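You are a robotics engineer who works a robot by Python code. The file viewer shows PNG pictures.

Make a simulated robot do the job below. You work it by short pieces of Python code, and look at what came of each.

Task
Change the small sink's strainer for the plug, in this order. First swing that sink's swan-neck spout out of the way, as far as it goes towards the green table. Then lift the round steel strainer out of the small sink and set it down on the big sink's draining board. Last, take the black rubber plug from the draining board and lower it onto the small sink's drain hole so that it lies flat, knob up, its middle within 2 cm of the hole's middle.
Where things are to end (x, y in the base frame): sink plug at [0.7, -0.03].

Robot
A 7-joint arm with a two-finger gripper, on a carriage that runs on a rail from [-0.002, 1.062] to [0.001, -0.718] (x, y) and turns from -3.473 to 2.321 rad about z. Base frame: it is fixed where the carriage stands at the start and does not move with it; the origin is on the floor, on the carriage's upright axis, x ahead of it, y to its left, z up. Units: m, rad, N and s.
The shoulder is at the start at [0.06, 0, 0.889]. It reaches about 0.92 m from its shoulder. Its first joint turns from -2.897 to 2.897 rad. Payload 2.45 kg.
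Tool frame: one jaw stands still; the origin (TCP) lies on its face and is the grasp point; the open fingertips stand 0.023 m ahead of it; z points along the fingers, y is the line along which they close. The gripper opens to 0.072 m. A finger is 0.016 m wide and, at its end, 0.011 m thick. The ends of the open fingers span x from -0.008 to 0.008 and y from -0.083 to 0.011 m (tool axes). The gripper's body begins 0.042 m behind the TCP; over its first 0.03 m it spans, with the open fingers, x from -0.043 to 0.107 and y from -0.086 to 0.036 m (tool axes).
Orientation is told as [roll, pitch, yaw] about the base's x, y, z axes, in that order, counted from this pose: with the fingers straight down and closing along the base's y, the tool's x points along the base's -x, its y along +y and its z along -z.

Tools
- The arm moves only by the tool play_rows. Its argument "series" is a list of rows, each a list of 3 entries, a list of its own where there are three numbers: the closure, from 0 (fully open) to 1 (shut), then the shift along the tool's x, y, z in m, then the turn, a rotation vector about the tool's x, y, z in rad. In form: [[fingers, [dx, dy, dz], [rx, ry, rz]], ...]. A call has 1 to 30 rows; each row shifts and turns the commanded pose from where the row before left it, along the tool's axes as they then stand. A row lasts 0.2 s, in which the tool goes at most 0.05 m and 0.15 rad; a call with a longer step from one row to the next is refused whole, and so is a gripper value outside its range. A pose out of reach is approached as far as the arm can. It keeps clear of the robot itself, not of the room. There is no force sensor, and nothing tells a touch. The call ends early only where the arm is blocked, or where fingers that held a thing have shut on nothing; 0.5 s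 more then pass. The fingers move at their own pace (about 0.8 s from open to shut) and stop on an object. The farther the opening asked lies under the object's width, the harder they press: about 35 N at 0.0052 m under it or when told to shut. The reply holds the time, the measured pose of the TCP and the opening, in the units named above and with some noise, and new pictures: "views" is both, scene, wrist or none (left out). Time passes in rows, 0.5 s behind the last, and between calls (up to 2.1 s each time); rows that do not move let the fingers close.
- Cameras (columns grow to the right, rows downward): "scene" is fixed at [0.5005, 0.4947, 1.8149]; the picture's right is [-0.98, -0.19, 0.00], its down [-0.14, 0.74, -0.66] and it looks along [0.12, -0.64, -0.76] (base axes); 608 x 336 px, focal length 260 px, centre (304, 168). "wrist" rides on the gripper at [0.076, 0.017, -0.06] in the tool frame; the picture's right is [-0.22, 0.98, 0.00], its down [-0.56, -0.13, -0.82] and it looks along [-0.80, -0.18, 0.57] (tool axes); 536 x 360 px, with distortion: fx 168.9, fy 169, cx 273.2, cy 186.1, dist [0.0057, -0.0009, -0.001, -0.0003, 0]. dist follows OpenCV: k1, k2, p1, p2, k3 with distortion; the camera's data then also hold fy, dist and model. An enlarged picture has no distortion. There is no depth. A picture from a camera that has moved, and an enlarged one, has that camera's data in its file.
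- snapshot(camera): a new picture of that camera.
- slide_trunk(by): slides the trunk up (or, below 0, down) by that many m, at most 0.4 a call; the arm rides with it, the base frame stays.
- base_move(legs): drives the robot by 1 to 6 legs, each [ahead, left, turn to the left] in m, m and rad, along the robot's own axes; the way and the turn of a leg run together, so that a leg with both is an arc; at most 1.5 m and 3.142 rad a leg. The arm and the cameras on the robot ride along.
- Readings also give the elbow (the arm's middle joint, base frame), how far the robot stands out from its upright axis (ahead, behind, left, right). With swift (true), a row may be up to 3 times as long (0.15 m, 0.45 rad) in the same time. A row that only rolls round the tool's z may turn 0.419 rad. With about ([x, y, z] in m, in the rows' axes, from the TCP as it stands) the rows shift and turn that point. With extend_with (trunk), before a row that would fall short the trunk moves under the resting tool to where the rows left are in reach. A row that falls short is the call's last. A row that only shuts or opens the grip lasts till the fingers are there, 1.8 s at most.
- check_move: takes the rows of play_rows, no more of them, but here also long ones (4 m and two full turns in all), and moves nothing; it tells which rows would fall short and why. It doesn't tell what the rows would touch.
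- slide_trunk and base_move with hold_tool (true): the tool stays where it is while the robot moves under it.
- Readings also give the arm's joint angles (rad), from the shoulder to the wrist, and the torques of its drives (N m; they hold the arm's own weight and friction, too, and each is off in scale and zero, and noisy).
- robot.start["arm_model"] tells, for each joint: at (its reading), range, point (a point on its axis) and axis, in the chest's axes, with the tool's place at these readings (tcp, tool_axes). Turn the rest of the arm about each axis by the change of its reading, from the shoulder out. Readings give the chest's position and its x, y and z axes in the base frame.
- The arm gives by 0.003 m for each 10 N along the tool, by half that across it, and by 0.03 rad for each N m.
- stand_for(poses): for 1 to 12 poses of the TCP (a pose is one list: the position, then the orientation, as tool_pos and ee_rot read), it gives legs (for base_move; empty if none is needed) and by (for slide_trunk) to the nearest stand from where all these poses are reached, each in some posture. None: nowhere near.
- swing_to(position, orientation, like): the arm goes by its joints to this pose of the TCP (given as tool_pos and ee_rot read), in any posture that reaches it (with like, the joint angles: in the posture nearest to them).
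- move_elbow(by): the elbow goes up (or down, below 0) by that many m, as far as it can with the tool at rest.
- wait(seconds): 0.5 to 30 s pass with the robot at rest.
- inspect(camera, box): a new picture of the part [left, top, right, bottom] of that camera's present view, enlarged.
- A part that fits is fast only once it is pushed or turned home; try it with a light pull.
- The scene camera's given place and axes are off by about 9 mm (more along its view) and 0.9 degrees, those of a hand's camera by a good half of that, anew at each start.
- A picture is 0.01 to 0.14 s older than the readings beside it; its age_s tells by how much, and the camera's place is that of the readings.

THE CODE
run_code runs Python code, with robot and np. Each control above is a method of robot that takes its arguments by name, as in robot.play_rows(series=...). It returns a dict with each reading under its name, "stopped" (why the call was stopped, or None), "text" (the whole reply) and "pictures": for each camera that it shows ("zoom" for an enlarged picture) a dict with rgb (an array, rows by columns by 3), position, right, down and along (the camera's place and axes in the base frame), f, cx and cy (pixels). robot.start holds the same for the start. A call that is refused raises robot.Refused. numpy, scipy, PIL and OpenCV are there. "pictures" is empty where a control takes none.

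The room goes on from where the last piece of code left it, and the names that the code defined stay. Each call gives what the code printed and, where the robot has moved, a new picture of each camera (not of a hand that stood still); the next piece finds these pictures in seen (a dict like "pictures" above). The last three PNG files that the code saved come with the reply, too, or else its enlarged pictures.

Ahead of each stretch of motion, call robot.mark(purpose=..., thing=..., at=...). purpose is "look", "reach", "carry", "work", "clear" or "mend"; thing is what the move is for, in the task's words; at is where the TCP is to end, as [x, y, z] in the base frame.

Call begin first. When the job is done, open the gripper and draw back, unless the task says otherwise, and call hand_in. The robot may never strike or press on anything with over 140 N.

Request:
begin()

```text
The code runs in /workdir/runs/start0.
time: 0.0
tool_pos: [0.3127, 0.2516, 1.2915]
ee_rot: [0.004, -0.002, 0.0]
finger_gap: 0.0719
joint angles: [-0.782, 0.126, 0.002, 0.953, -1.295, 2.861, -0.51]
joint torques: [0.26, -9.41, -0.14, -9.65, -0.06, -0.01, 0.03]
elbow: [0.1227, 0.0637, 1.2869]
trunk travel left (down, up): [-0.372, 0.218]
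robot x, y, heading: [-0.0003, 0.0001, -0.001]
stands out: [0.373, 0.228, 1.272, 0.928]
chest position: [-0.0002, -0.0014, 0.8892]
chest axes: [[1.0, 0.0, 0.0], [0.0, 1.0, 0.0], [0.0, 0.0, 1.0]]
at 0 s; pictures: scene, wrist
```

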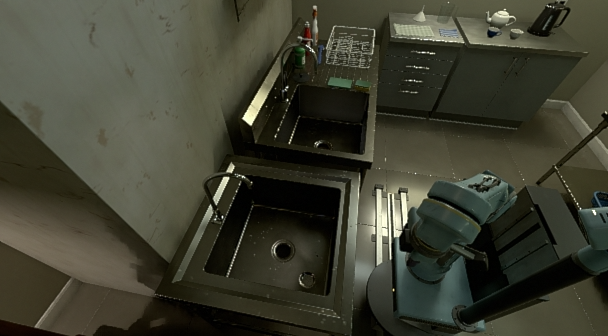

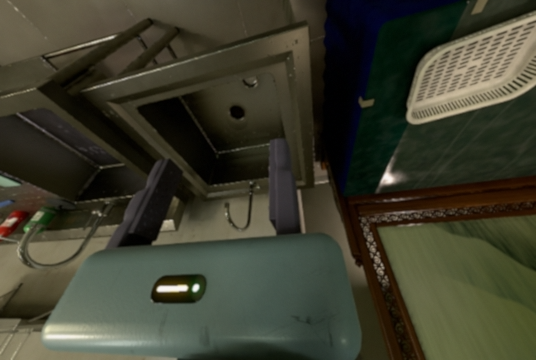

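```python
import json
from PIL import Image
s=robot.start
print({k:(v if k not in('pictures',) else None) for k,v in s.items()})
for c,p in s['pictures'].items(): print(c,{k:v for k,v in p.items() if k!='rgb'})
def save(p,name): Image.fromarray(p['rgb']).save(name)
def zoom(cam,box,name):
    r=robot.inspect(camera=cam,box=box); p=r['pictures']['zoom']; save(p,name); return p
z1=zoom('scene',[150,150,400,330],'z1.png')
z2=zoom('scene',[240,0,420,170],'z2.png')
print({k:v for k,v in z1.items() if k!='rgb'}, z1['rgb'].shape)
```

```text
{'stopped': None, 'text': 'time: 0.0\ntool_pos: [0.3127, 0.2516, 1.2915]\nee_rot: [0.004, -0.002, 0.0]\nfinger_gap: 0.0719\njoint angles: [-0.782, 0.126, 0.002, 0.953, -1.295, 2.861, -0.51]\njoint torques: [0.26, -9.41, -0.14, -9.65, -0.06, -0.01, 0.03]\nelbow: [0.1227, 0.0637, 1.2869]\ntrunk travel left (down, up): [-0.372, 0.218]\nrobot x, y, heading: [-0.0003, 0.0001, -0.001]\nstands out: [0.373, 0.228, 1.272, 0.928]\nchest position: [-0.0002, -0.0014, 0.8892]\nchest axes: [[1.0, 0.0, 0.0], [0.0, 1.0, 0.0], [0.0, 0.0, 1.0]]', 'time': 0.0, 'tool_pos': [0.3127, 0.2516, 1.2915], 'ee_rot': [0.004, -0.002, 0.0], 'finger_gap': 0.0719, 'joint angles': [-0.782, 0.126, 0.002, 0.953, -1.295, 2.861, -0.51], 'joint torques': [0.26, -9.41, -0.14, -9.65, -0.06, -0.01, 0.03], 'elbow': [0.1227, 0.0637, 1.2869], 'trunk travel left (down, up)': [-0.372, 0.218], 'robot x, y, heading': [-0.0003, 0.0001, -0.001], 'stands out': [0.373, 0.228, 1.272, 0.928], 'chest position': [-0.0002, -0.0014, 0.8892], 'chest axes': [[1.0, 0.0, 0.0], [0.0, 1.0, 0.0], [0.0, 0.0, 1.0]], 'pictures': None, 'arm_model': {'at': [-0.78261, 0.12531, 0.00227, 0.95278, -1.29503, 2.86007, -0.50981], 'range': [[-2.86234, 2.86234], [-1.46608, 2.05949], [-2.56563, 2.56563], [0.03491, 2.56563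], [-2.86234, 2.86234], [-2.86234, 2.86234], [-3.00197, 3.00197]], 'point': [[0.06, 0.0, -0.1684], [0.06, 0.0, 0.0], [0.0708, 0.0107, 0.1208], [0.1228, 0.0626, 0.3979], [0.1747, 0.1144, 0.4807], [0.3121, 0.2516, 0.585], [0.3122, 0.2518, 0.515]], 'axis': [[0.0, 0.0, -1.0], [-0.7052, 0.709, 0.0], [0.0886, 0.0882, 0.9922], [-0.7068, 0.7074, 0.0003], [0.6234, 0.6226, 0.473], [0.4238, 0.7569, -0.4974], [0.0024, 0.0023, -1.0]], 'slides': [False, False, False, False, False, False, False], 'tcp': [0.3125, 0.2521, 0.4034], 'tool_axes': [[-1.0, 0.0, -0.0024], [0.0, 1.0, 0.0023], [0.0024, 0.0023, -1.0]]}}
scene {'position': array([0.5005, 0.4947, 1.8149]), 'right': array([-0.982 , -0.1889,  0.    ]), 'down': array([-0.1427,  0.7419, -0.6552]), 'along': array([ 0.1238, -0.6434, -0.7555]), 'f': 259.8, 'cx': 304.0, 'cy': 168.0, 'age_s': 0.126}
wrist {'position': array([0.2365, 0.2669, 1.3515]), 'right': array([2.172e-01, 9.761e-01, 6.000e-04]), 'down': array([ 0.5574, -0.1245,  0.8209]), 'along': array([ 0.8014, -0.1779, -0.5711]), 'f': 168.9, 'cx': 273.2, 'cy': 186.1, 'fy': 169.0, 'dist': array([ 0.0057, -0.0009, -0.001 , -0.0003,  0.    ]), 'model': 'radial', 'age_s': 0.111}
{'position': array([0.5005, 0.4947, 1.8149]), 'right': array([-0.982 , -0.1889,  0.    ]), 'down': array([-0.1427,  0.7419, -0.6552]), 'along': array([ 0.1238, -0.6434, -0.7555]), 'f': 485.0, 'cx': 358.1, 'cy': 33.6, 'age_s': 0.126} (336, 608, 3)
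at 0 s; pictures: z1.png, z2.png
```

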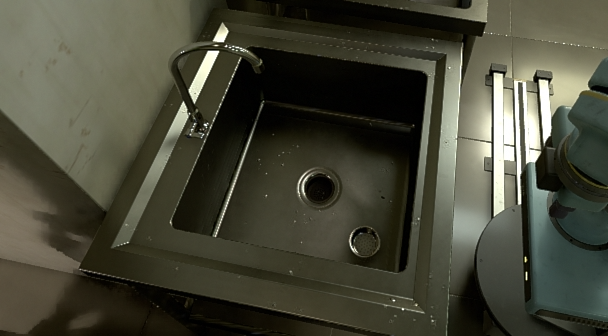

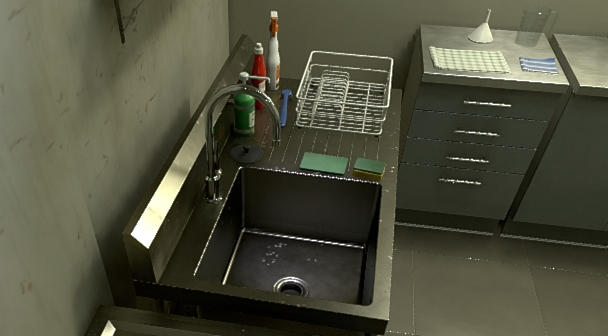

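```python
z3=zoom('scene',[262,232,332,298],'z3.png')
z4=zoom('scene',[275,45,375,105],'z4.png')
z5=zoom('scene',[190,160,270,230],'z5.png')
for z in (z3,z4,z5): print(z['f'],z['cx'],z['cy'])
```

```text
1322.8 339.6 -325.8
1455.0 186.4 688.8
1247.2 659.2 38.4
at 0 s; pictures: z3.png, z4.png, z5.png
```

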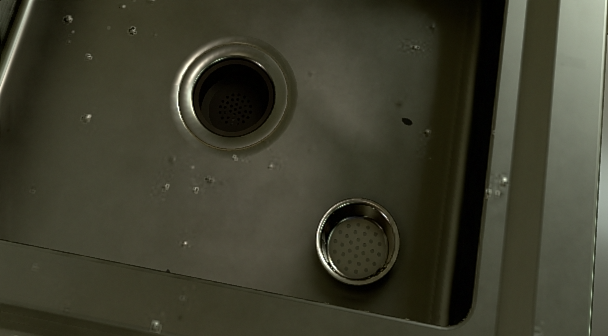

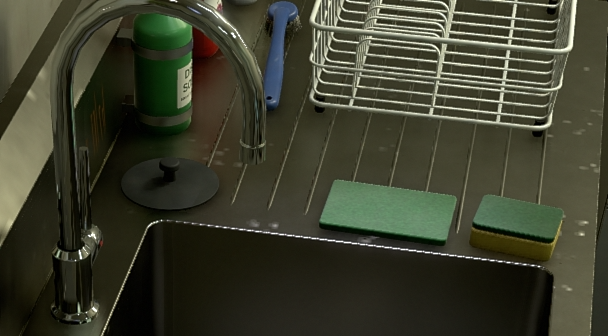

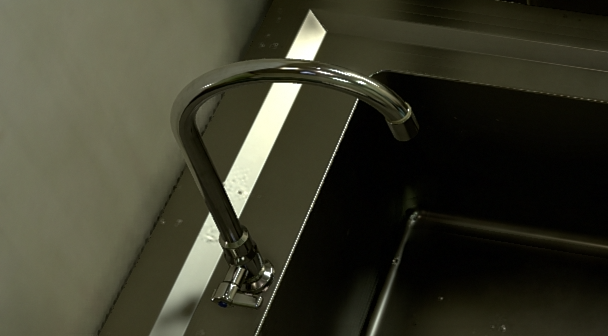

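```python
w1=zoom('wrist',[200,55,290,130],'w1.png')
w2=zoom('wrist',[200,165,290,240],'w2.png')
w3=zoom('wrist',[0,150,140,290],'w3.png')
for z in (w1,w2,w3): print({k:v for k,v in z.items() if k!='rgb'})
```

```text
{'position': array([0.2365, 0.2669, 1.3515]), 'right': array([2.172e-01, 9.761e-01, 6.000e-04]), 'down': array([ 0.5574, -0.1245,  0.8209]), 'along': array([ 0.8014, -0.1779, -0.5711]), 'f': 811.2, 'cx': 402.9, 'cy': 625.6, 'age_s': 0.111}
{'position': array([0.2365, 0.2669, 1.3515]), 'right': array([2.172e-01, 9.761e-01, 6.000e-04]), 'down': array([ 0.5574, -0.1245,  0.8209]), 'along': array([ 0.8014, -0.1779, -0.5711]), 'f': 804.9, 'cx': 402.1, 'cy': 100.3, 'age_s': 0.111}
{'position': array([0.2365, 0.2669, 1.3515]), 'right': array([2.172e-01, 9.761e-01, 6.000e-04]), 'down': array([ 0.5574, -0.1245,  0.8209]), 'along': array([ 0.8014, -0.1779, -0.5711]), 'f': 432.9, 'cx': 708.7, 'cy': 91.6, 'age_s': 0.111}
at 0 s; pictures: w1.png, w2.png, w3.png
```

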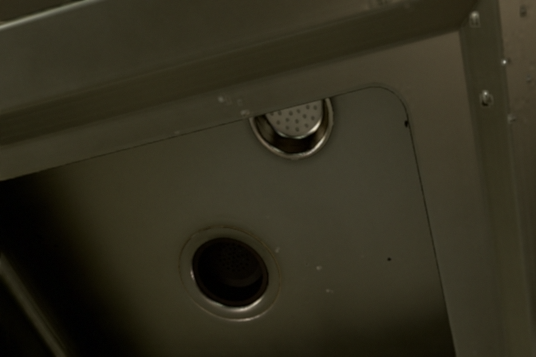

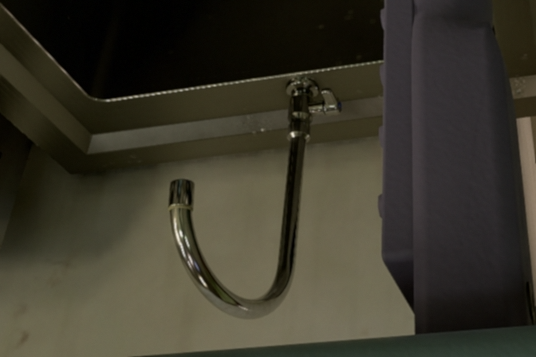

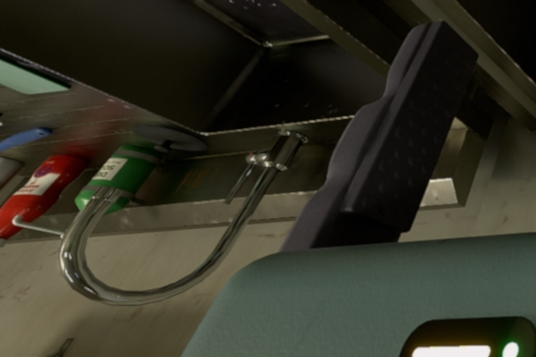

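```python
import cv2
from scipy.spatial.transform import Rotation as Rot
np.set_printoptions(precision=4,suppress=True,linewidth=160)
def ray(p,u,v):
    if 'dist' in p and p.get('dist') is not None:
        K=np.array([[p['f'],0,p['cx']],[0,p.get('fy',p['f']),p['cy']],[0,0,1]])
        x,y=cv2.undistortPoints(np.array([[[u,v]]],float),K,np.array(p['dist'])).ravel()
    else:
        x=(u-p['cx'])/p['f']; y=(v-p['cy'])/p['f']
    d=np.array(p['along'])+x*np.array(p['right'])+y*np.array(p['down'])
    return np.array(p['position']),d/np.linalg.norm(d)
def tri(*obs):
    A=np.zeros((3,3));b=np.zeros(3);rs=[ray(*o) for o in obs]
    for o,d in rs:
        M=np.eye(3)-np.outer(d,d);A+=M;b+=M@o
    X=np.linalg.solve(A,b)
    return X,[round(float(np.linalg.norm(np.cross(X-o,d))),4) for o,d in rs]
def onz(p,u,v,z):
    o,d=ray(p,u,v); return o+d*(z-o[2])/d[2]
def proj(p,X):
    X=np.atleast_2d(X)-np.array(p['position'])
    c=np.stack([X@np.array(p['right']),X@np.array(p['down']),X@np.array(p['along'])],1)
    return np.stack([p['cx']+p['f']*c[:,0]/c[:,2],p['cy']+p['f']*c[:,1]/c[:,2]],1)
print('drain',tri((z3,234,95),(w1,230,272)))
print('strainer',tri((z3,358,241),(w1,292,118)))
print('spout base',tri((z5,259,276),(w2,302,88)))
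print('spout collar',tri((z5,234,241),(w2,299,135)))
print('spout tip',tri((z5,406,134),(w2,181,182)))
print('spout tipcollar',tri((z5,399,116),(w2,180,206)))
print('spout top',tri((z5,245,72),(w2,247,309)))
print('handle',tri((z5,222,302),(w2,336,107)))
print('plug',tri((z4,170,183),(w3,170,138)))
print('bigspout base',tri((z4,76,312),(w3,292,135)))
print('bigspout tip',tri((z4,253,163),(w3,107,193)))
print('small sink corner (front,+y)',tri((z1,405,271),(w1,402,94)))
print('small sink corner (back,-y)',tri((z5,372,72),(w2,93,99)))
print('big sink corner (back,-y)',tri((z4,150,222),(w3,204,134)))
```

```text
drain (array([ 0.7171, -0.0461,  0.4808]), [0.002, 0.002])
strainer (array([0.5612, 0.0864, 0.5201]), [0.0017, 0.0017])
spout base (array([ 0.9835, -0.0232,  0.7822]), [0.0, 0.0])
spout collar (array([ 0.9913, -0.0235,  0.8438]), [0.0015, 0.0015])
spout tip (array([ 0.8182, -0.0654,  0.9952]), [0.002, 0.002])
spout tipcollar (array([ 0.8202, -0.0642,  1.019 ]), [0.0011, 0.0011])
spout top (array([ 0.9248, -0.0374,  1.0792]), [0.0012, 0.0012])
handle (array([0.9938, 0.0195, 0.8085]), [0.0018, 0.0018])
plug (array([ 0.8296, -1.1318,  0.8656]), [0.0061, 0.0061])
bigspout base (array([ 0.8801, -0.8456,  0.8647]), [0.006, 0.006])
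bigspout tip (array([ 0.6798, -0.8153,  1.0831]), [0.0083, 0.0083])
small sink corner (front,+y) (array([0.4598, 0.2138, 0.7882]), [0.004, 0.004])
small sink corner (back,-y) (array([ 0.9709, -0.2965,  0.7642]), [0.0025, 0.0025])
big sink corner (back,-y) (array([ 0.8377, -1.0471,  0.861 ]), [0.0056, 0.0056])
at 0 s; pictures: none, as the robot has not moved
```

```python
def mosaic(cam,box,scale,name=None,gamma=1.0):
    # undistorted pinhole mosaic of a box of the camera's view
    base=robot.snapshot(camera=cam)['pictures'][cam]
    W,H=(608,336) if cam=='scene' else (536,360)
    l,t,r,b=box
    f=base['f']*scale; cx=(base['cx']-l)*scale; cy=(base['cy']-t)*scale
    ow,oh=int((r-l)*scale),int((b-t)*scale)
    acc=np.zeros((oh,ow,3));wt=np.zeros((oh,ow))
    tw,th=W/scale,H/scale
    nx=max(1,int(np.ceil((r-l-tw)/(tw*0.92)))+1); ny=max(1,int(np.ceil((b-t-th)/(th*0.92)))+1)
    for x in (np.linspace(l,r-tw,nx) if nx>1 else [(l+r-tw)/2]):
        for y in (np.linspace(t,b-th,ny) if ny>1 else [(t+b-th)/2]):
            x=min(max(x,0),W-tw);y=min(max(y,0),H-th)
            p=robot.inspect(camera=cam,box=[int(x),int(y),min(W,int(np.ceil(x+tw))),min(H,int(np.ceil(y+th)))])['pictures']['zoom']
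            k=f/p['f']
            M=np.array([[k,0,cx-k*p['cx']+0.5*k-0.5],[0,k,cy-k*p['cy']+0.5*k-0.5]])
            im=cv2.warpAffine(p['rgb'].astype(np.float32),M,(ow,oh),flags=cv2.INTER_LINEAR)
            m=cv2.warpAffine(np.ones(p['rgb'].shape[:2],np.float32),M,(ow,oh),flags=cv2.INTER_LINEAR)
            acc+=im;wt+=m
    img=acc/np.maximum(wt,1e-6)[...,None]
    out=dict(position=p['position'],right=p['right'],down=p['down'],along=p['along'],f=f,cx=cx,cy=cy,rgb=np.clip(img,0,255).astype(np.uint8))
    if name: show(out,name,gamma)
    return out
def show(p,name,gamma=1.0,crop=None,k=1):
    im=(255*(p['rgb']/255.)**gamma).astype(np.uint8)
    if crop: im=im[crop[1]:crop[3],crop[0]:crop[2]]
    if k!=1: im=cv2.resize(im,None,fx=k,fy=k,interpolation=cv2.INTER_CUBIC)
    Image.fromarray(im).save(name)
S0=mosaic('scene',[130,0,608,336],3,'S0.png',0.7)
W0=mosaic('wrist',[0,0,536,300],3,'W0.png',0.7)
```

```text
at 0 s; pictures: S0.png, W0.png
```

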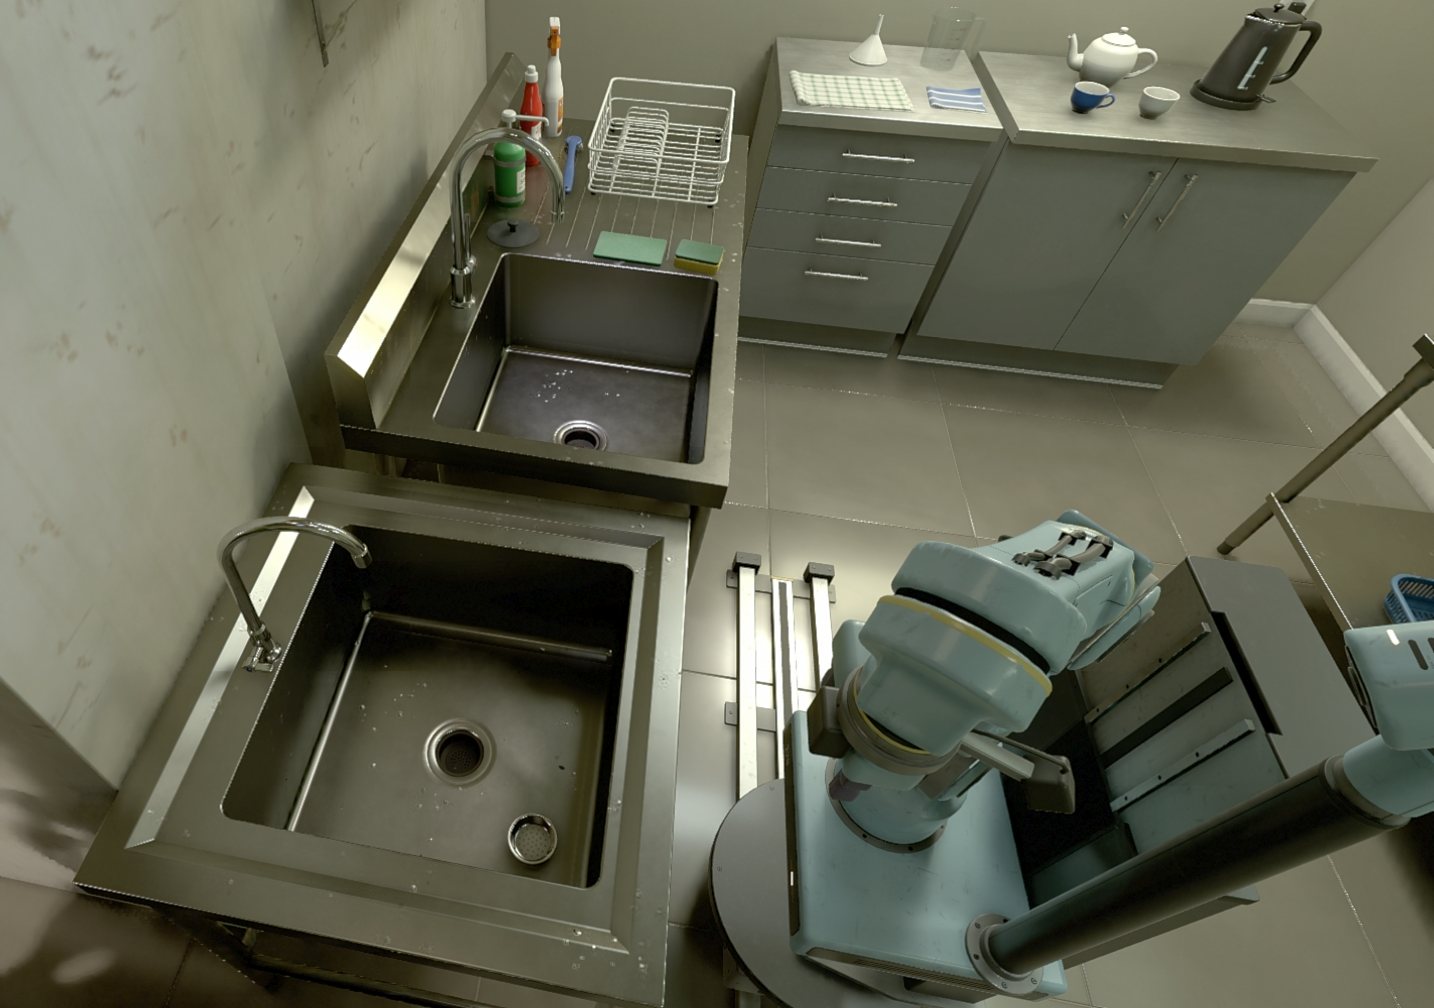

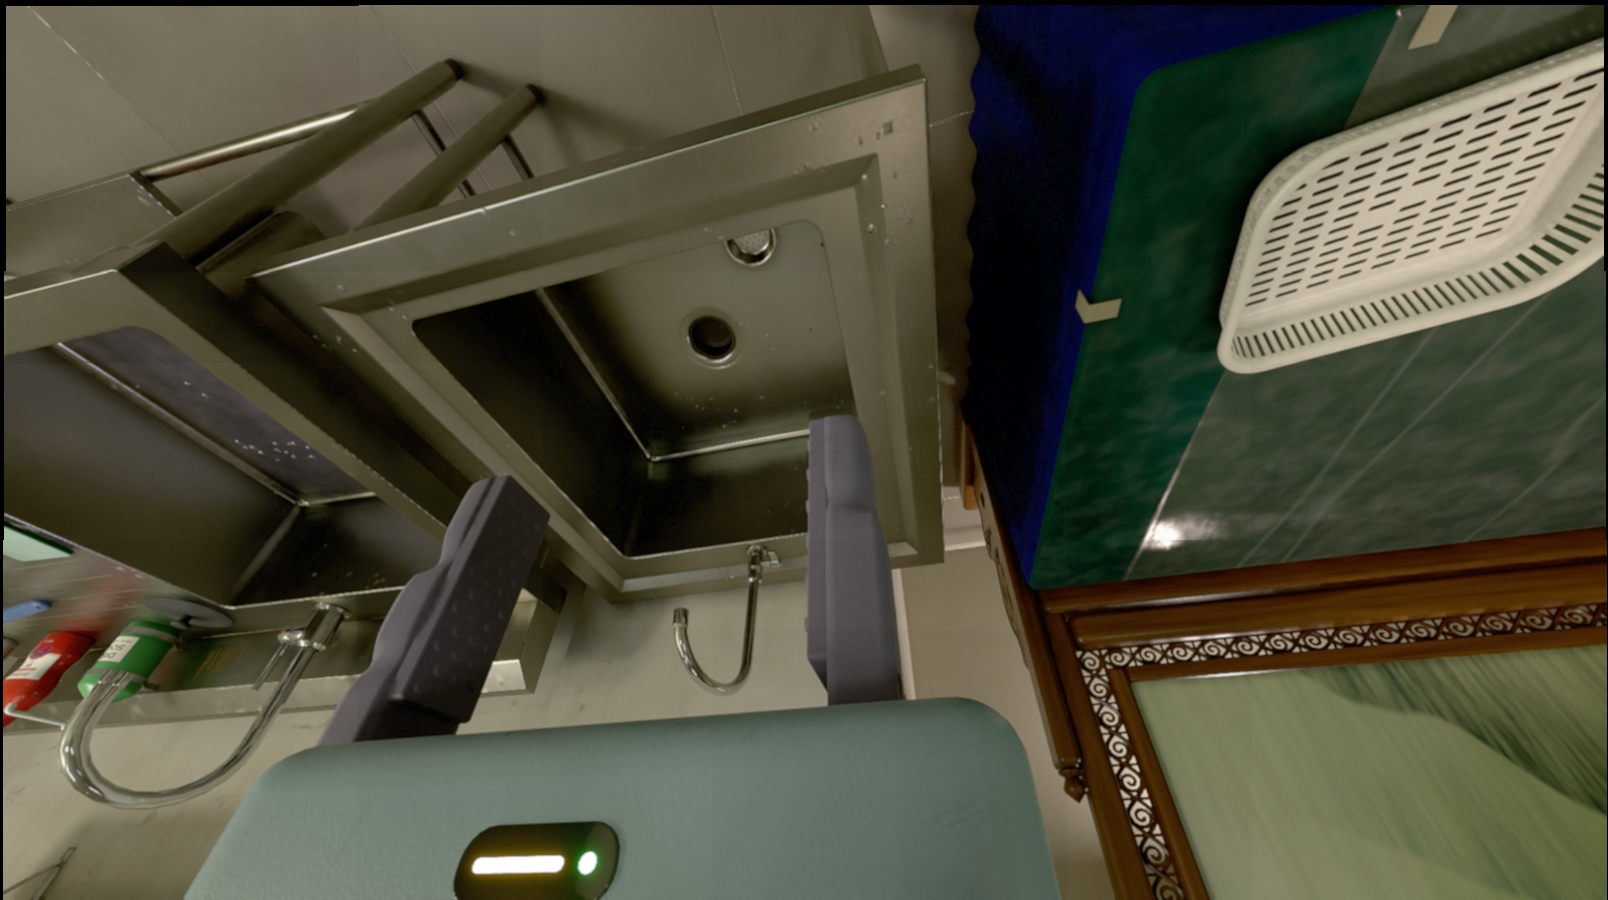

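```python
from scipy.optimize import least_squares
S6=mosaic('scene',[130,0,430,336],6)
W6=mosaic('wrist',[0,0,360,300],6)
R0=np.diag([-1.,1,-1])
def Rof(e): return Rot.from_euler('xyz',e).as_matrix()@R0
def eof(R): return Rot.from_matrix(R@R0.T).as_euler('xyz')
pts0={
'bt_fp':((627,953),(877,154)),'bt_fm':((663,537),(321,306)),'bt_bm':((303,486),(620,592)),'bt_bp':((126,847),(917,554)),
'bb_bp':((152,842),(906,543)),'bb_bm':((314,500),(624,579)),
'o_bp':((75,882),(943,561)),'o_bm':((291,463),(611,603)),'o_fm':((690,518),(247,277)),
'd1':((665,677),(514,233)),'d2':((667,559),(342,289)),'d3':((578,932),(871,229)),
'B_fp':((727,487),(118,269)),'Bs1':((364,376),(520,660)),'Bs2':((337,354),(526,689)),
'knob':((513,225),(178,624)),'drain':((459,752),(711,338)),'pump':((547,121),(8,710))}
def patches(items,name,h=30,k=4,gamma=0.6,cols=6):
    tiles=[]
    for lab,p,(u,v) in items:
        im=cv2.getRectSubPix(p['rgb'],(2*h+1,2*h+1),(float(u),float(v)))
        im=(255*(im/255.)**gamma).astype(np.uint8)
        im=cv2.resize(im,None,fx=k,fy=k,interpolation=cv2.INTER_CUBIC)
        c=im.shape[0]//2
        for a,b in(((c-14,c),(c-5,c)),((c+5,c),(c+14,c)),((c,c-14),(c,c-5)),((c,c+5),(c,c+14))): cv2.line(im,a,b,(255,0,0),1)
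        cv2.putText(im,lab,(3,14),0,0.5,(255,255,0),1); im[-1]=255; im[:,-1]=255
        tiles.append(im)
    while len(tiles)%cols: tiles.append(tiles[0]*0)
    Image.fromarray(np.vstack([np.hstack(tiles[i:i+cols]) for i in range(0,len(tiles),cols)])).save(name)
it=[]
for k,(a,b) in pts0.items():
    it+= [(k+' S',S6,(2*a[0],2*a[1])),(k+' W',W6,(2*b[0],2*b[1]))]
patches(it,'pat.png')
```

```text
at 0 s; pictures: pat.png
```

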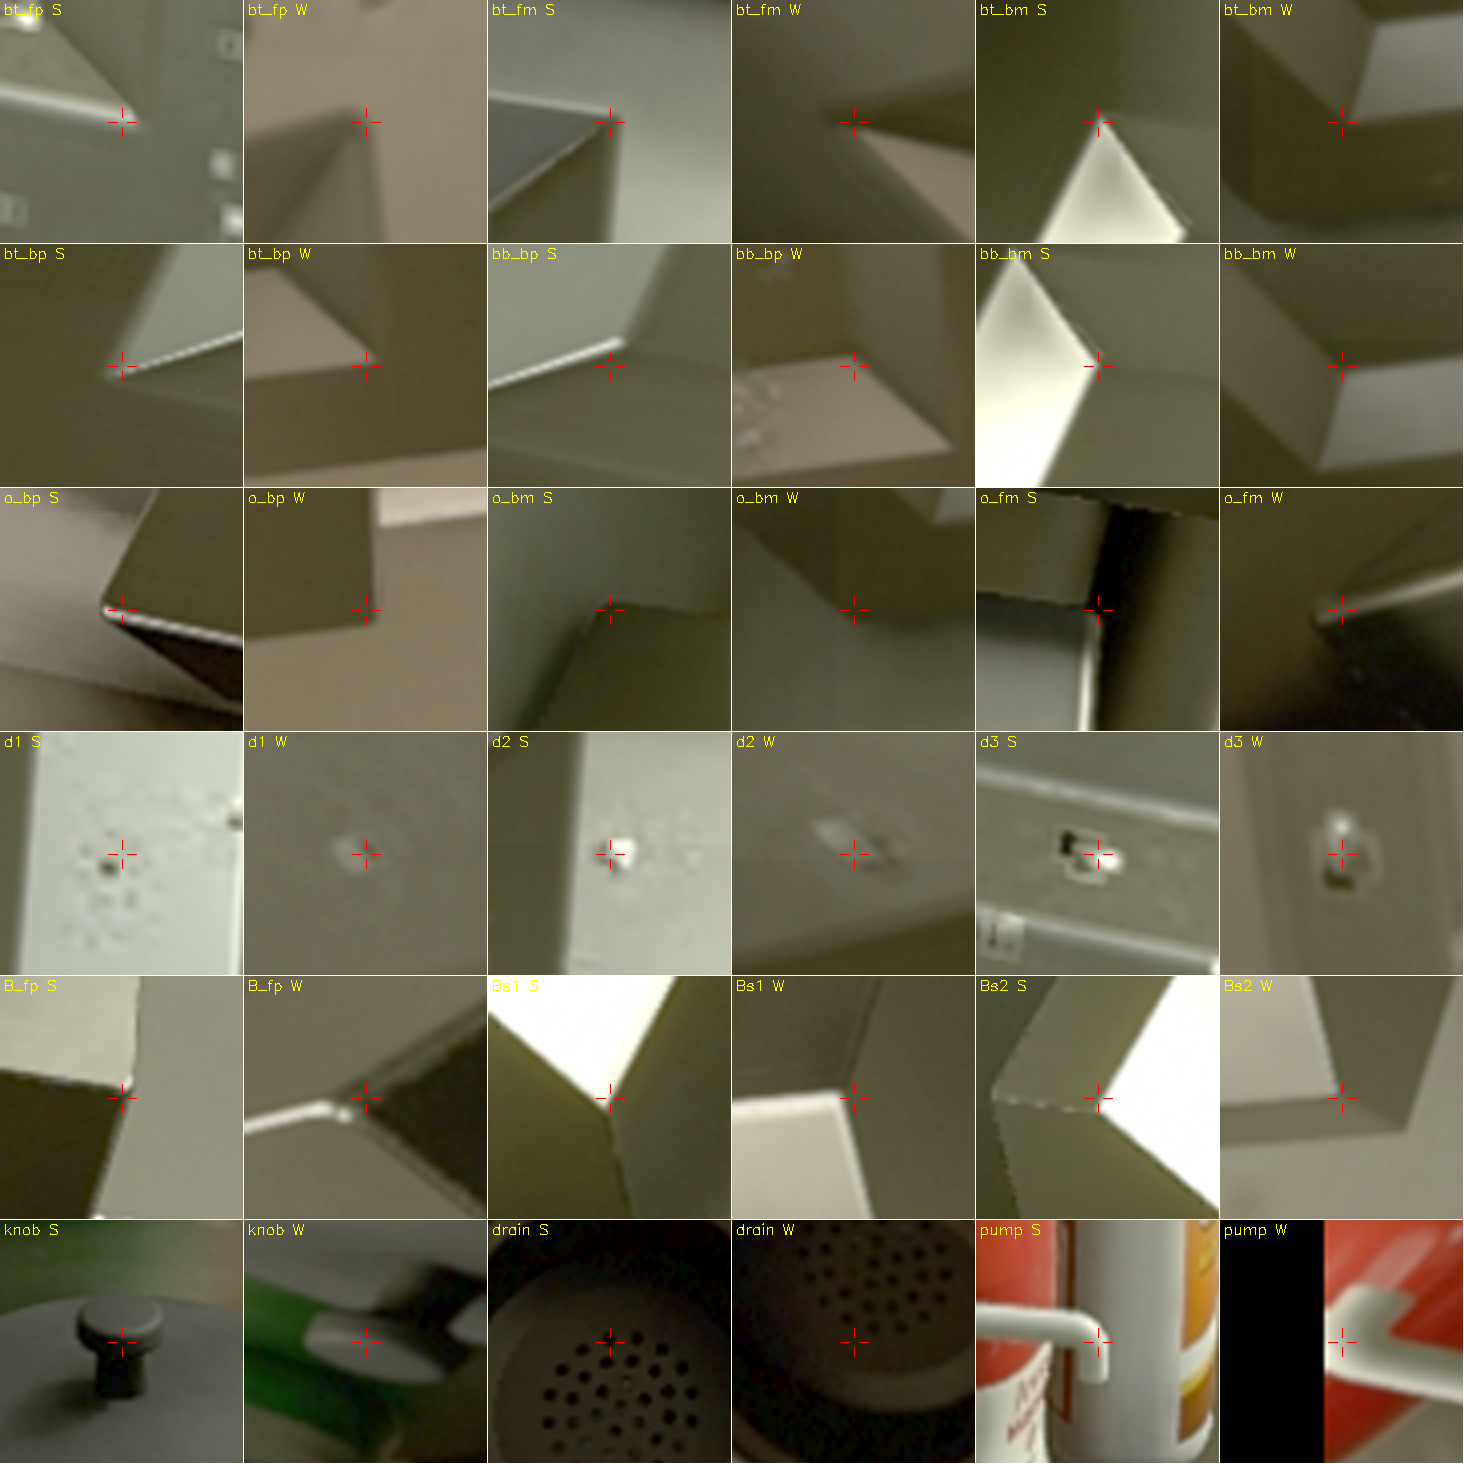

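```python
off={'bt_fp':((4.5,1.5),(.5,-4)),'bt_fm':((3,-2),(-8,-2.5)),'bt_bm':((0,-2),(.7,.5)),'bt_bp':((-4,3.5),(3.5,-.5)),
'bb_bp':((3.5,-6),(.5,-2)),'bb_bm':((0,-.5),(1.5,1.5)),'o_bp':((-5,.5),(3,3.5)),'o_bm':((-2,-3),(2,4.5)),'o_fm':((0,3),(-6,2.5)),
'd1':((-3.5,2.5),(-1.5,0)),'d2':((2,0),(-1,-2)),'d3':((-2.5,.5),(1,1)),'B_fp':((2,-2),(-6,2)),'Bs1':((-.7,2.5),(-3,-1)),'Bs2':((0,2.7),(-.7,-.5)),
'knob':((-.5,-6),(1.5,2)),'pump':((-.5,10),(11,-12.5))}
S6['cam']='scene'; S0['cam']='scene'
for z in (z1,z2,z3,z4,z5): z['cam']='scene'
for w in (W6,W0,w1,w2,w3): w['cam']='wrist'
OBS=[]
for k,(a,b) in off.items():
    OBS.append((k,S6,2*np.array(pts0[k][0])+a)); OBS.append((k,W6,2*np.array(pts0[k][1])+b))
CAL={'scene':np.zeros(6),'wrist':np.zeros(6)}
def cor(p,cal=None):
    c=(cal or CAL)[p['cam']]
    A=np.stack([p['right'],p['down'],p['along']],1)
    A2=A@Rot.from_rotvec(c[3:]).as_matrix()
    q=dict(p); q.update(position=np.array(p['position'])+A@c[:3],right=A2[:,0],down=A2[:,1],along=A2[:,2]); return q
def BA(OBS,cons,verbose=True):
    names=sorted({o[0] for o in OBS})
    X0=np.array([tri(*[(cor(p),*uv) for k,p,uv in OBS if k==n])[0] for n in names])
    def unpack(x): return {'scene':x[:6],'wrist':x[6:12]},dict(zip(names,x[12:].reshape(-1,3)))
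    def res(x):
        cal,P=unpack(x); r=[];cache={}
        for k,p,uv in OBS:
            q=cache.setdefault(id(p),None) or cor(p,cal); cache[id(p)]=q
            r+=list((proj(q,P[k])[0]-uv)/p['f']/(0.0012 if p['cam']=='scene' else 0.0025))
        r+=list(x[:6]/np.array([.006,.006,.01,.01,.01,.01]))+list(x[6:12]/np.array([.003,.003,.005,.006,.006,.006]))
        r+=cons(P)
        return np.array(r)
    sol=least_squares(res,np.r_[CAL['scene'],CAL['wrist'],X0.ravel()],loss='soft_l1',x_scale=0.01)
    cal,P=unpack(sol.x)
    if verbose:
        print(cal); r=res(sol.x)
        for n in names: print(n,P[n],[round(float(np.hypot(*r[2*i:2*i+2])),1) for i,o in enumerate(OBS) if o[0]==n])
        print('cons',r[2*len(OBS)+12:])
    return cal,P
def cons(P):
    r=[]
    for k in('bt_fm','bt_bm','bt_bp','o_bp','o_bm','o_fm'): r.append((P[k][2]-P['bt_fp'][2])/0.001)
    r.append((P['bb_bp'][2]-P['bb_bm'][2])/.001)
    for a,b,i in(('bt_fp','bt_fm',0),('bt_bp','bt_bm',0),('bt_fp','bt_bp',1),('bt_fm','bt_bm',1)): r.append((P[a][i]-P[b][i])/0.004)
    return r
CAL,P=BA(OBS,cons)
def T(*obs): return tri(*[(cor(p),u,v) for p,u,v in obs])
print('drain',T((z3,234,95),(w1,230,272)))
print('strainer',T((z3,358,241),(w1,292,118)))
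print('spout base',T((z5,259,276),(w2,302,88)))
print('spout collar',T((z5,234,241),(w2,299,135)))
print('spout tip',T((z5,406,134),(w2,181,182)))
print('spout tipcollar',T((z5,399,116),(w2,180,206)))
print('handle',T((z5,222,302),(w2,336,107)))
print('plug',T((z4,170,183),(w3,170,138)))
print('bigspout base',T((z4,76,312),(w3,292,135)))
print('bigspout tip',T((z4,253,163),(w3,107,193)))
```

```text
{'scene': array([ 0.0011,  0.0012, -0.0031, -0.0028,  0.0068,  0.0038]), 'wrist': array([-0.0003,  0.0002,  0.0009,  0.0011,  0.0016,  0.0037])}
B_fp [ 0.3205 -0.4054  0.8704] [0.2, 0.1]
Bs1 [ 0.9304 -0.4265  0.9876] [0.3, 0.4]
Bs2 [ 0.969  -0.4275  1.0262] [0.1, 0.2]
bb_bm [ 1.0197 -0.3223  0.7822] [0.2, 0.3]
bb_bp [1.0179 0.2617 0.7822] [0.1, 0.1]
bt_bm [ 1.044  -0.342   0.7953] [0.4, 0.3]
bt_bp [1.0424 0.2823 0.7953] [0.2, 0.3]
bt_fm [ 0.4096 -0.3424  0.7954] [0.6, 0.4]
bt_fp [0.4091 0.2832 0.7953] [0.6, 0.7]
d1 [ 0.3942 -0.0781  0.7962] [0.1, 0.1]
d2 [ 0.4004 -0.2963  0.7961] [0.3, 0.2]
d3 [0.4724 0.2703 0.7888] [0.2, 0.3]
knob [ 0.8133 -1.1058  0.8991] [0.4, 0.3]
o_bm [ 1.0885 -0.3911  0.7954] [0.4, 0.6]
o_bp [1.084  0.3296 0.7954] [0.2, 0.4]
o_fm [ 0.3693 -0.3877  0.7954] [0.3, 0.3]
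pump [ 0.7626 -1.2432  1.0571] [0.1, 0.1]
cons [ 0.0265 -0.0102 -0.0276  0.0046  0.0601  0.091   0.0085 -0.1191 -0.4025  0.2181 -0.1107]
drain (array([ 0.7041, -0.034 ,  0.5027]), [0.0011, 0.0011])
strainer (array([0.5524, 0.0957, 0.5408]), [0.0004, 0.0004])
spout base (array([ 0.9704, -0.0168,  0.7908]), [0.0001, 0.0001])
spout collar (array([ 0.9789, -0.0177,  0.8508]), [0.0013, 0.0013])
spout tip (array([ 0.8079, -0.0591,  1.    ]), [0.0016, 0.0016])
spout tipcollar (array([ 0.8101, -0.0581,  1.0233]), [0.0007, 0.0007])
handle (array([0.9815, 0.0249, 0.8161]), [0.0018, 0.0018])
plug (array([ 0.8122, -1.1022,  0.8736]), [0.0003, 0.0003])
bigspout base (array([ 0.8631, -0.8223,  0.873 ]), [0.0016, 0.0016])
bigspout tip (array([ 0.6681, -0.7971,  1.0859]), [0.0034, 0.0034])
at 0 s; pictures: none, as the robot has not moved
```

```python
def ortho(p,xr,yr,z,name,s=1500,gamma=0.6,step=0.05):
    # picture: up = +x, left = +y
    q=cor(p)
    xs=np.arange(xr[1],xr[0],-1/s); ys=np.arange(yr[1],yr[0],-1/s)
    X,Y=np.meshgrid(xs,ys,indexing='ij')
    uv=proj(q,np.stack([X.ravel(),Y.ravel(),np.full(X.size,z)],1)).reshape(*X.shape,2).astype(np.float32)
    im=cv2.remap(p['rgb'],uv[...,0],uv[...,1],cv2.INTER_CUBIC)
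    im=(255*(im/255.)**gamma).astype(np.uint8)
    for x in np.arange(np.ceil(xr[0]/step)*step,xr[1],step):
        r=int(round((xr[1]-x)*s)); cv2.putText(im,'%.2f'%x,(2,r),0,0.4,(255,255,0),1)
        for y in np.arange(np.ceil(yr[0]/step)*step,yr[1],step):
            c=int(round((yr[1]-y)*s)); cv2.drawMarker(im,(c,r),(255,60,60),0,5,1); cv2.putText(im,'%.2f'%y,(c-15,12),0,0.4,(255,255,0),1)
    Image.fromarray(im).save(name)
ortho(S6,(0.33,1.15),(-0.42,0.4),0.782,'o1.png',1100)
ortho(S6,(0.28,1.02),(-1.5,-0.75),0.870,'o2.png',1300)
show(S6,'c.png',0.6,(850,180,1500,620),2)
```

```text
at 0 s; pictures: o1.png, o2.png, c.png
```

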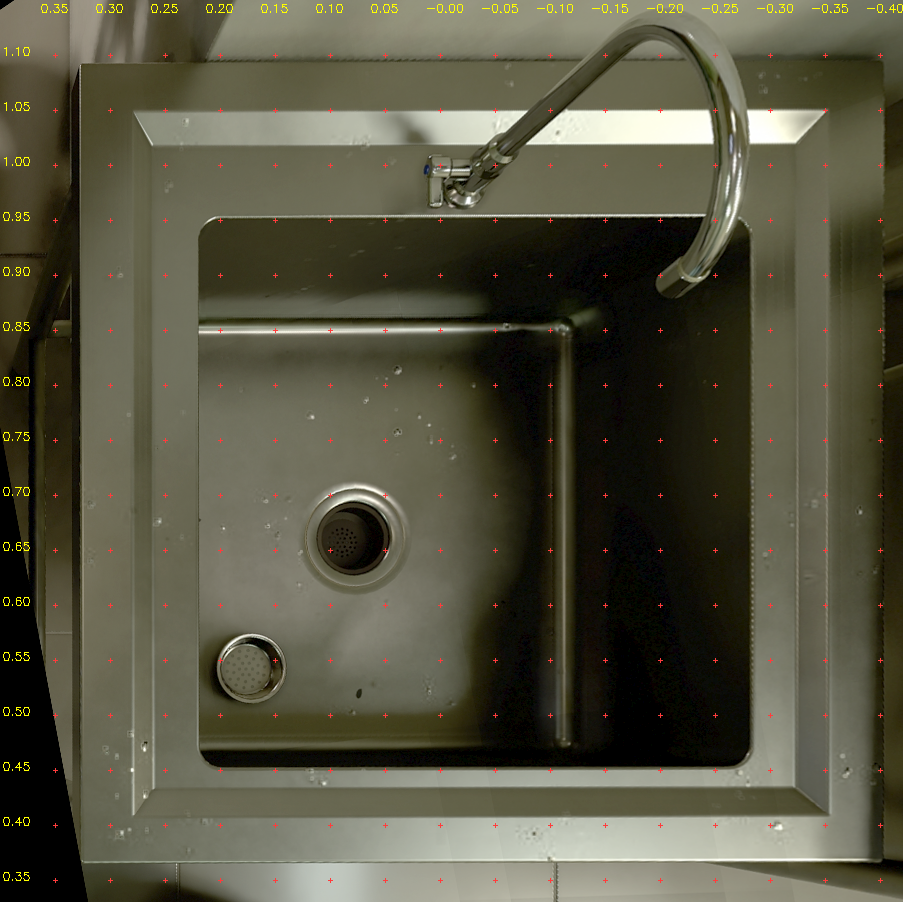

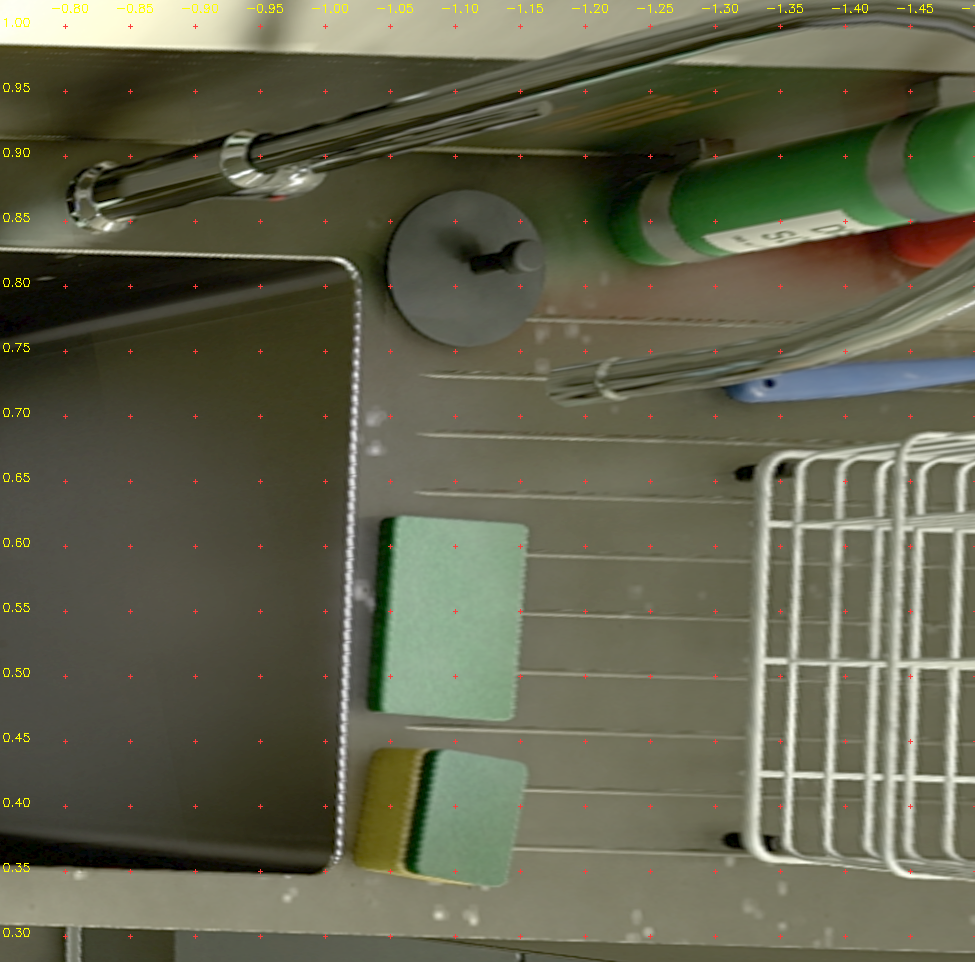

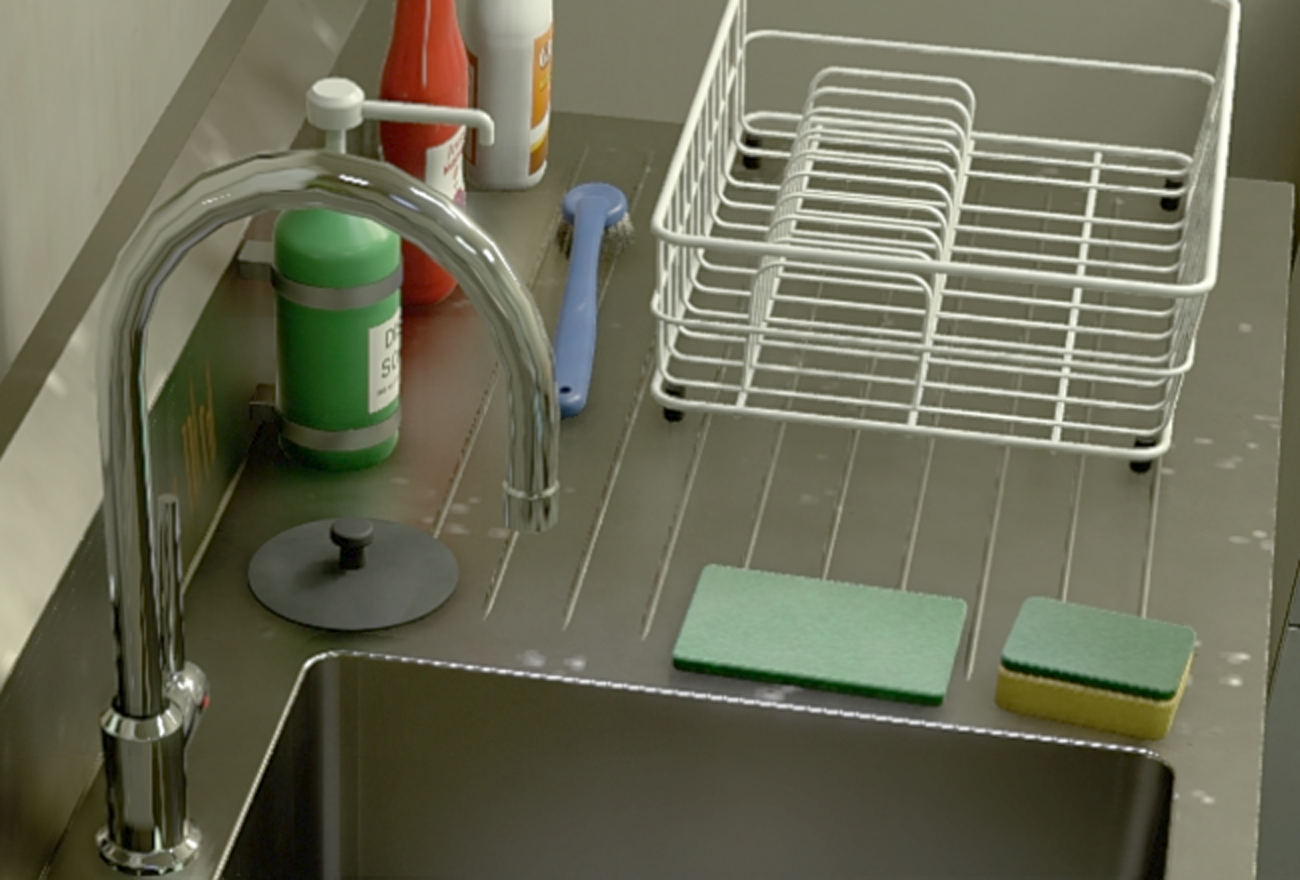

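```python
show(S6,'a.png',0.6,(410,1000,770,1370),3)
show(W6,'b.png',0.6,(1300,1060,1600,1410),3)
show(S6,'c.png',0.6,(830,1420,1150,1750),3)
```

```text
at 0 s; pictures: a.png, b.png, c.png
```

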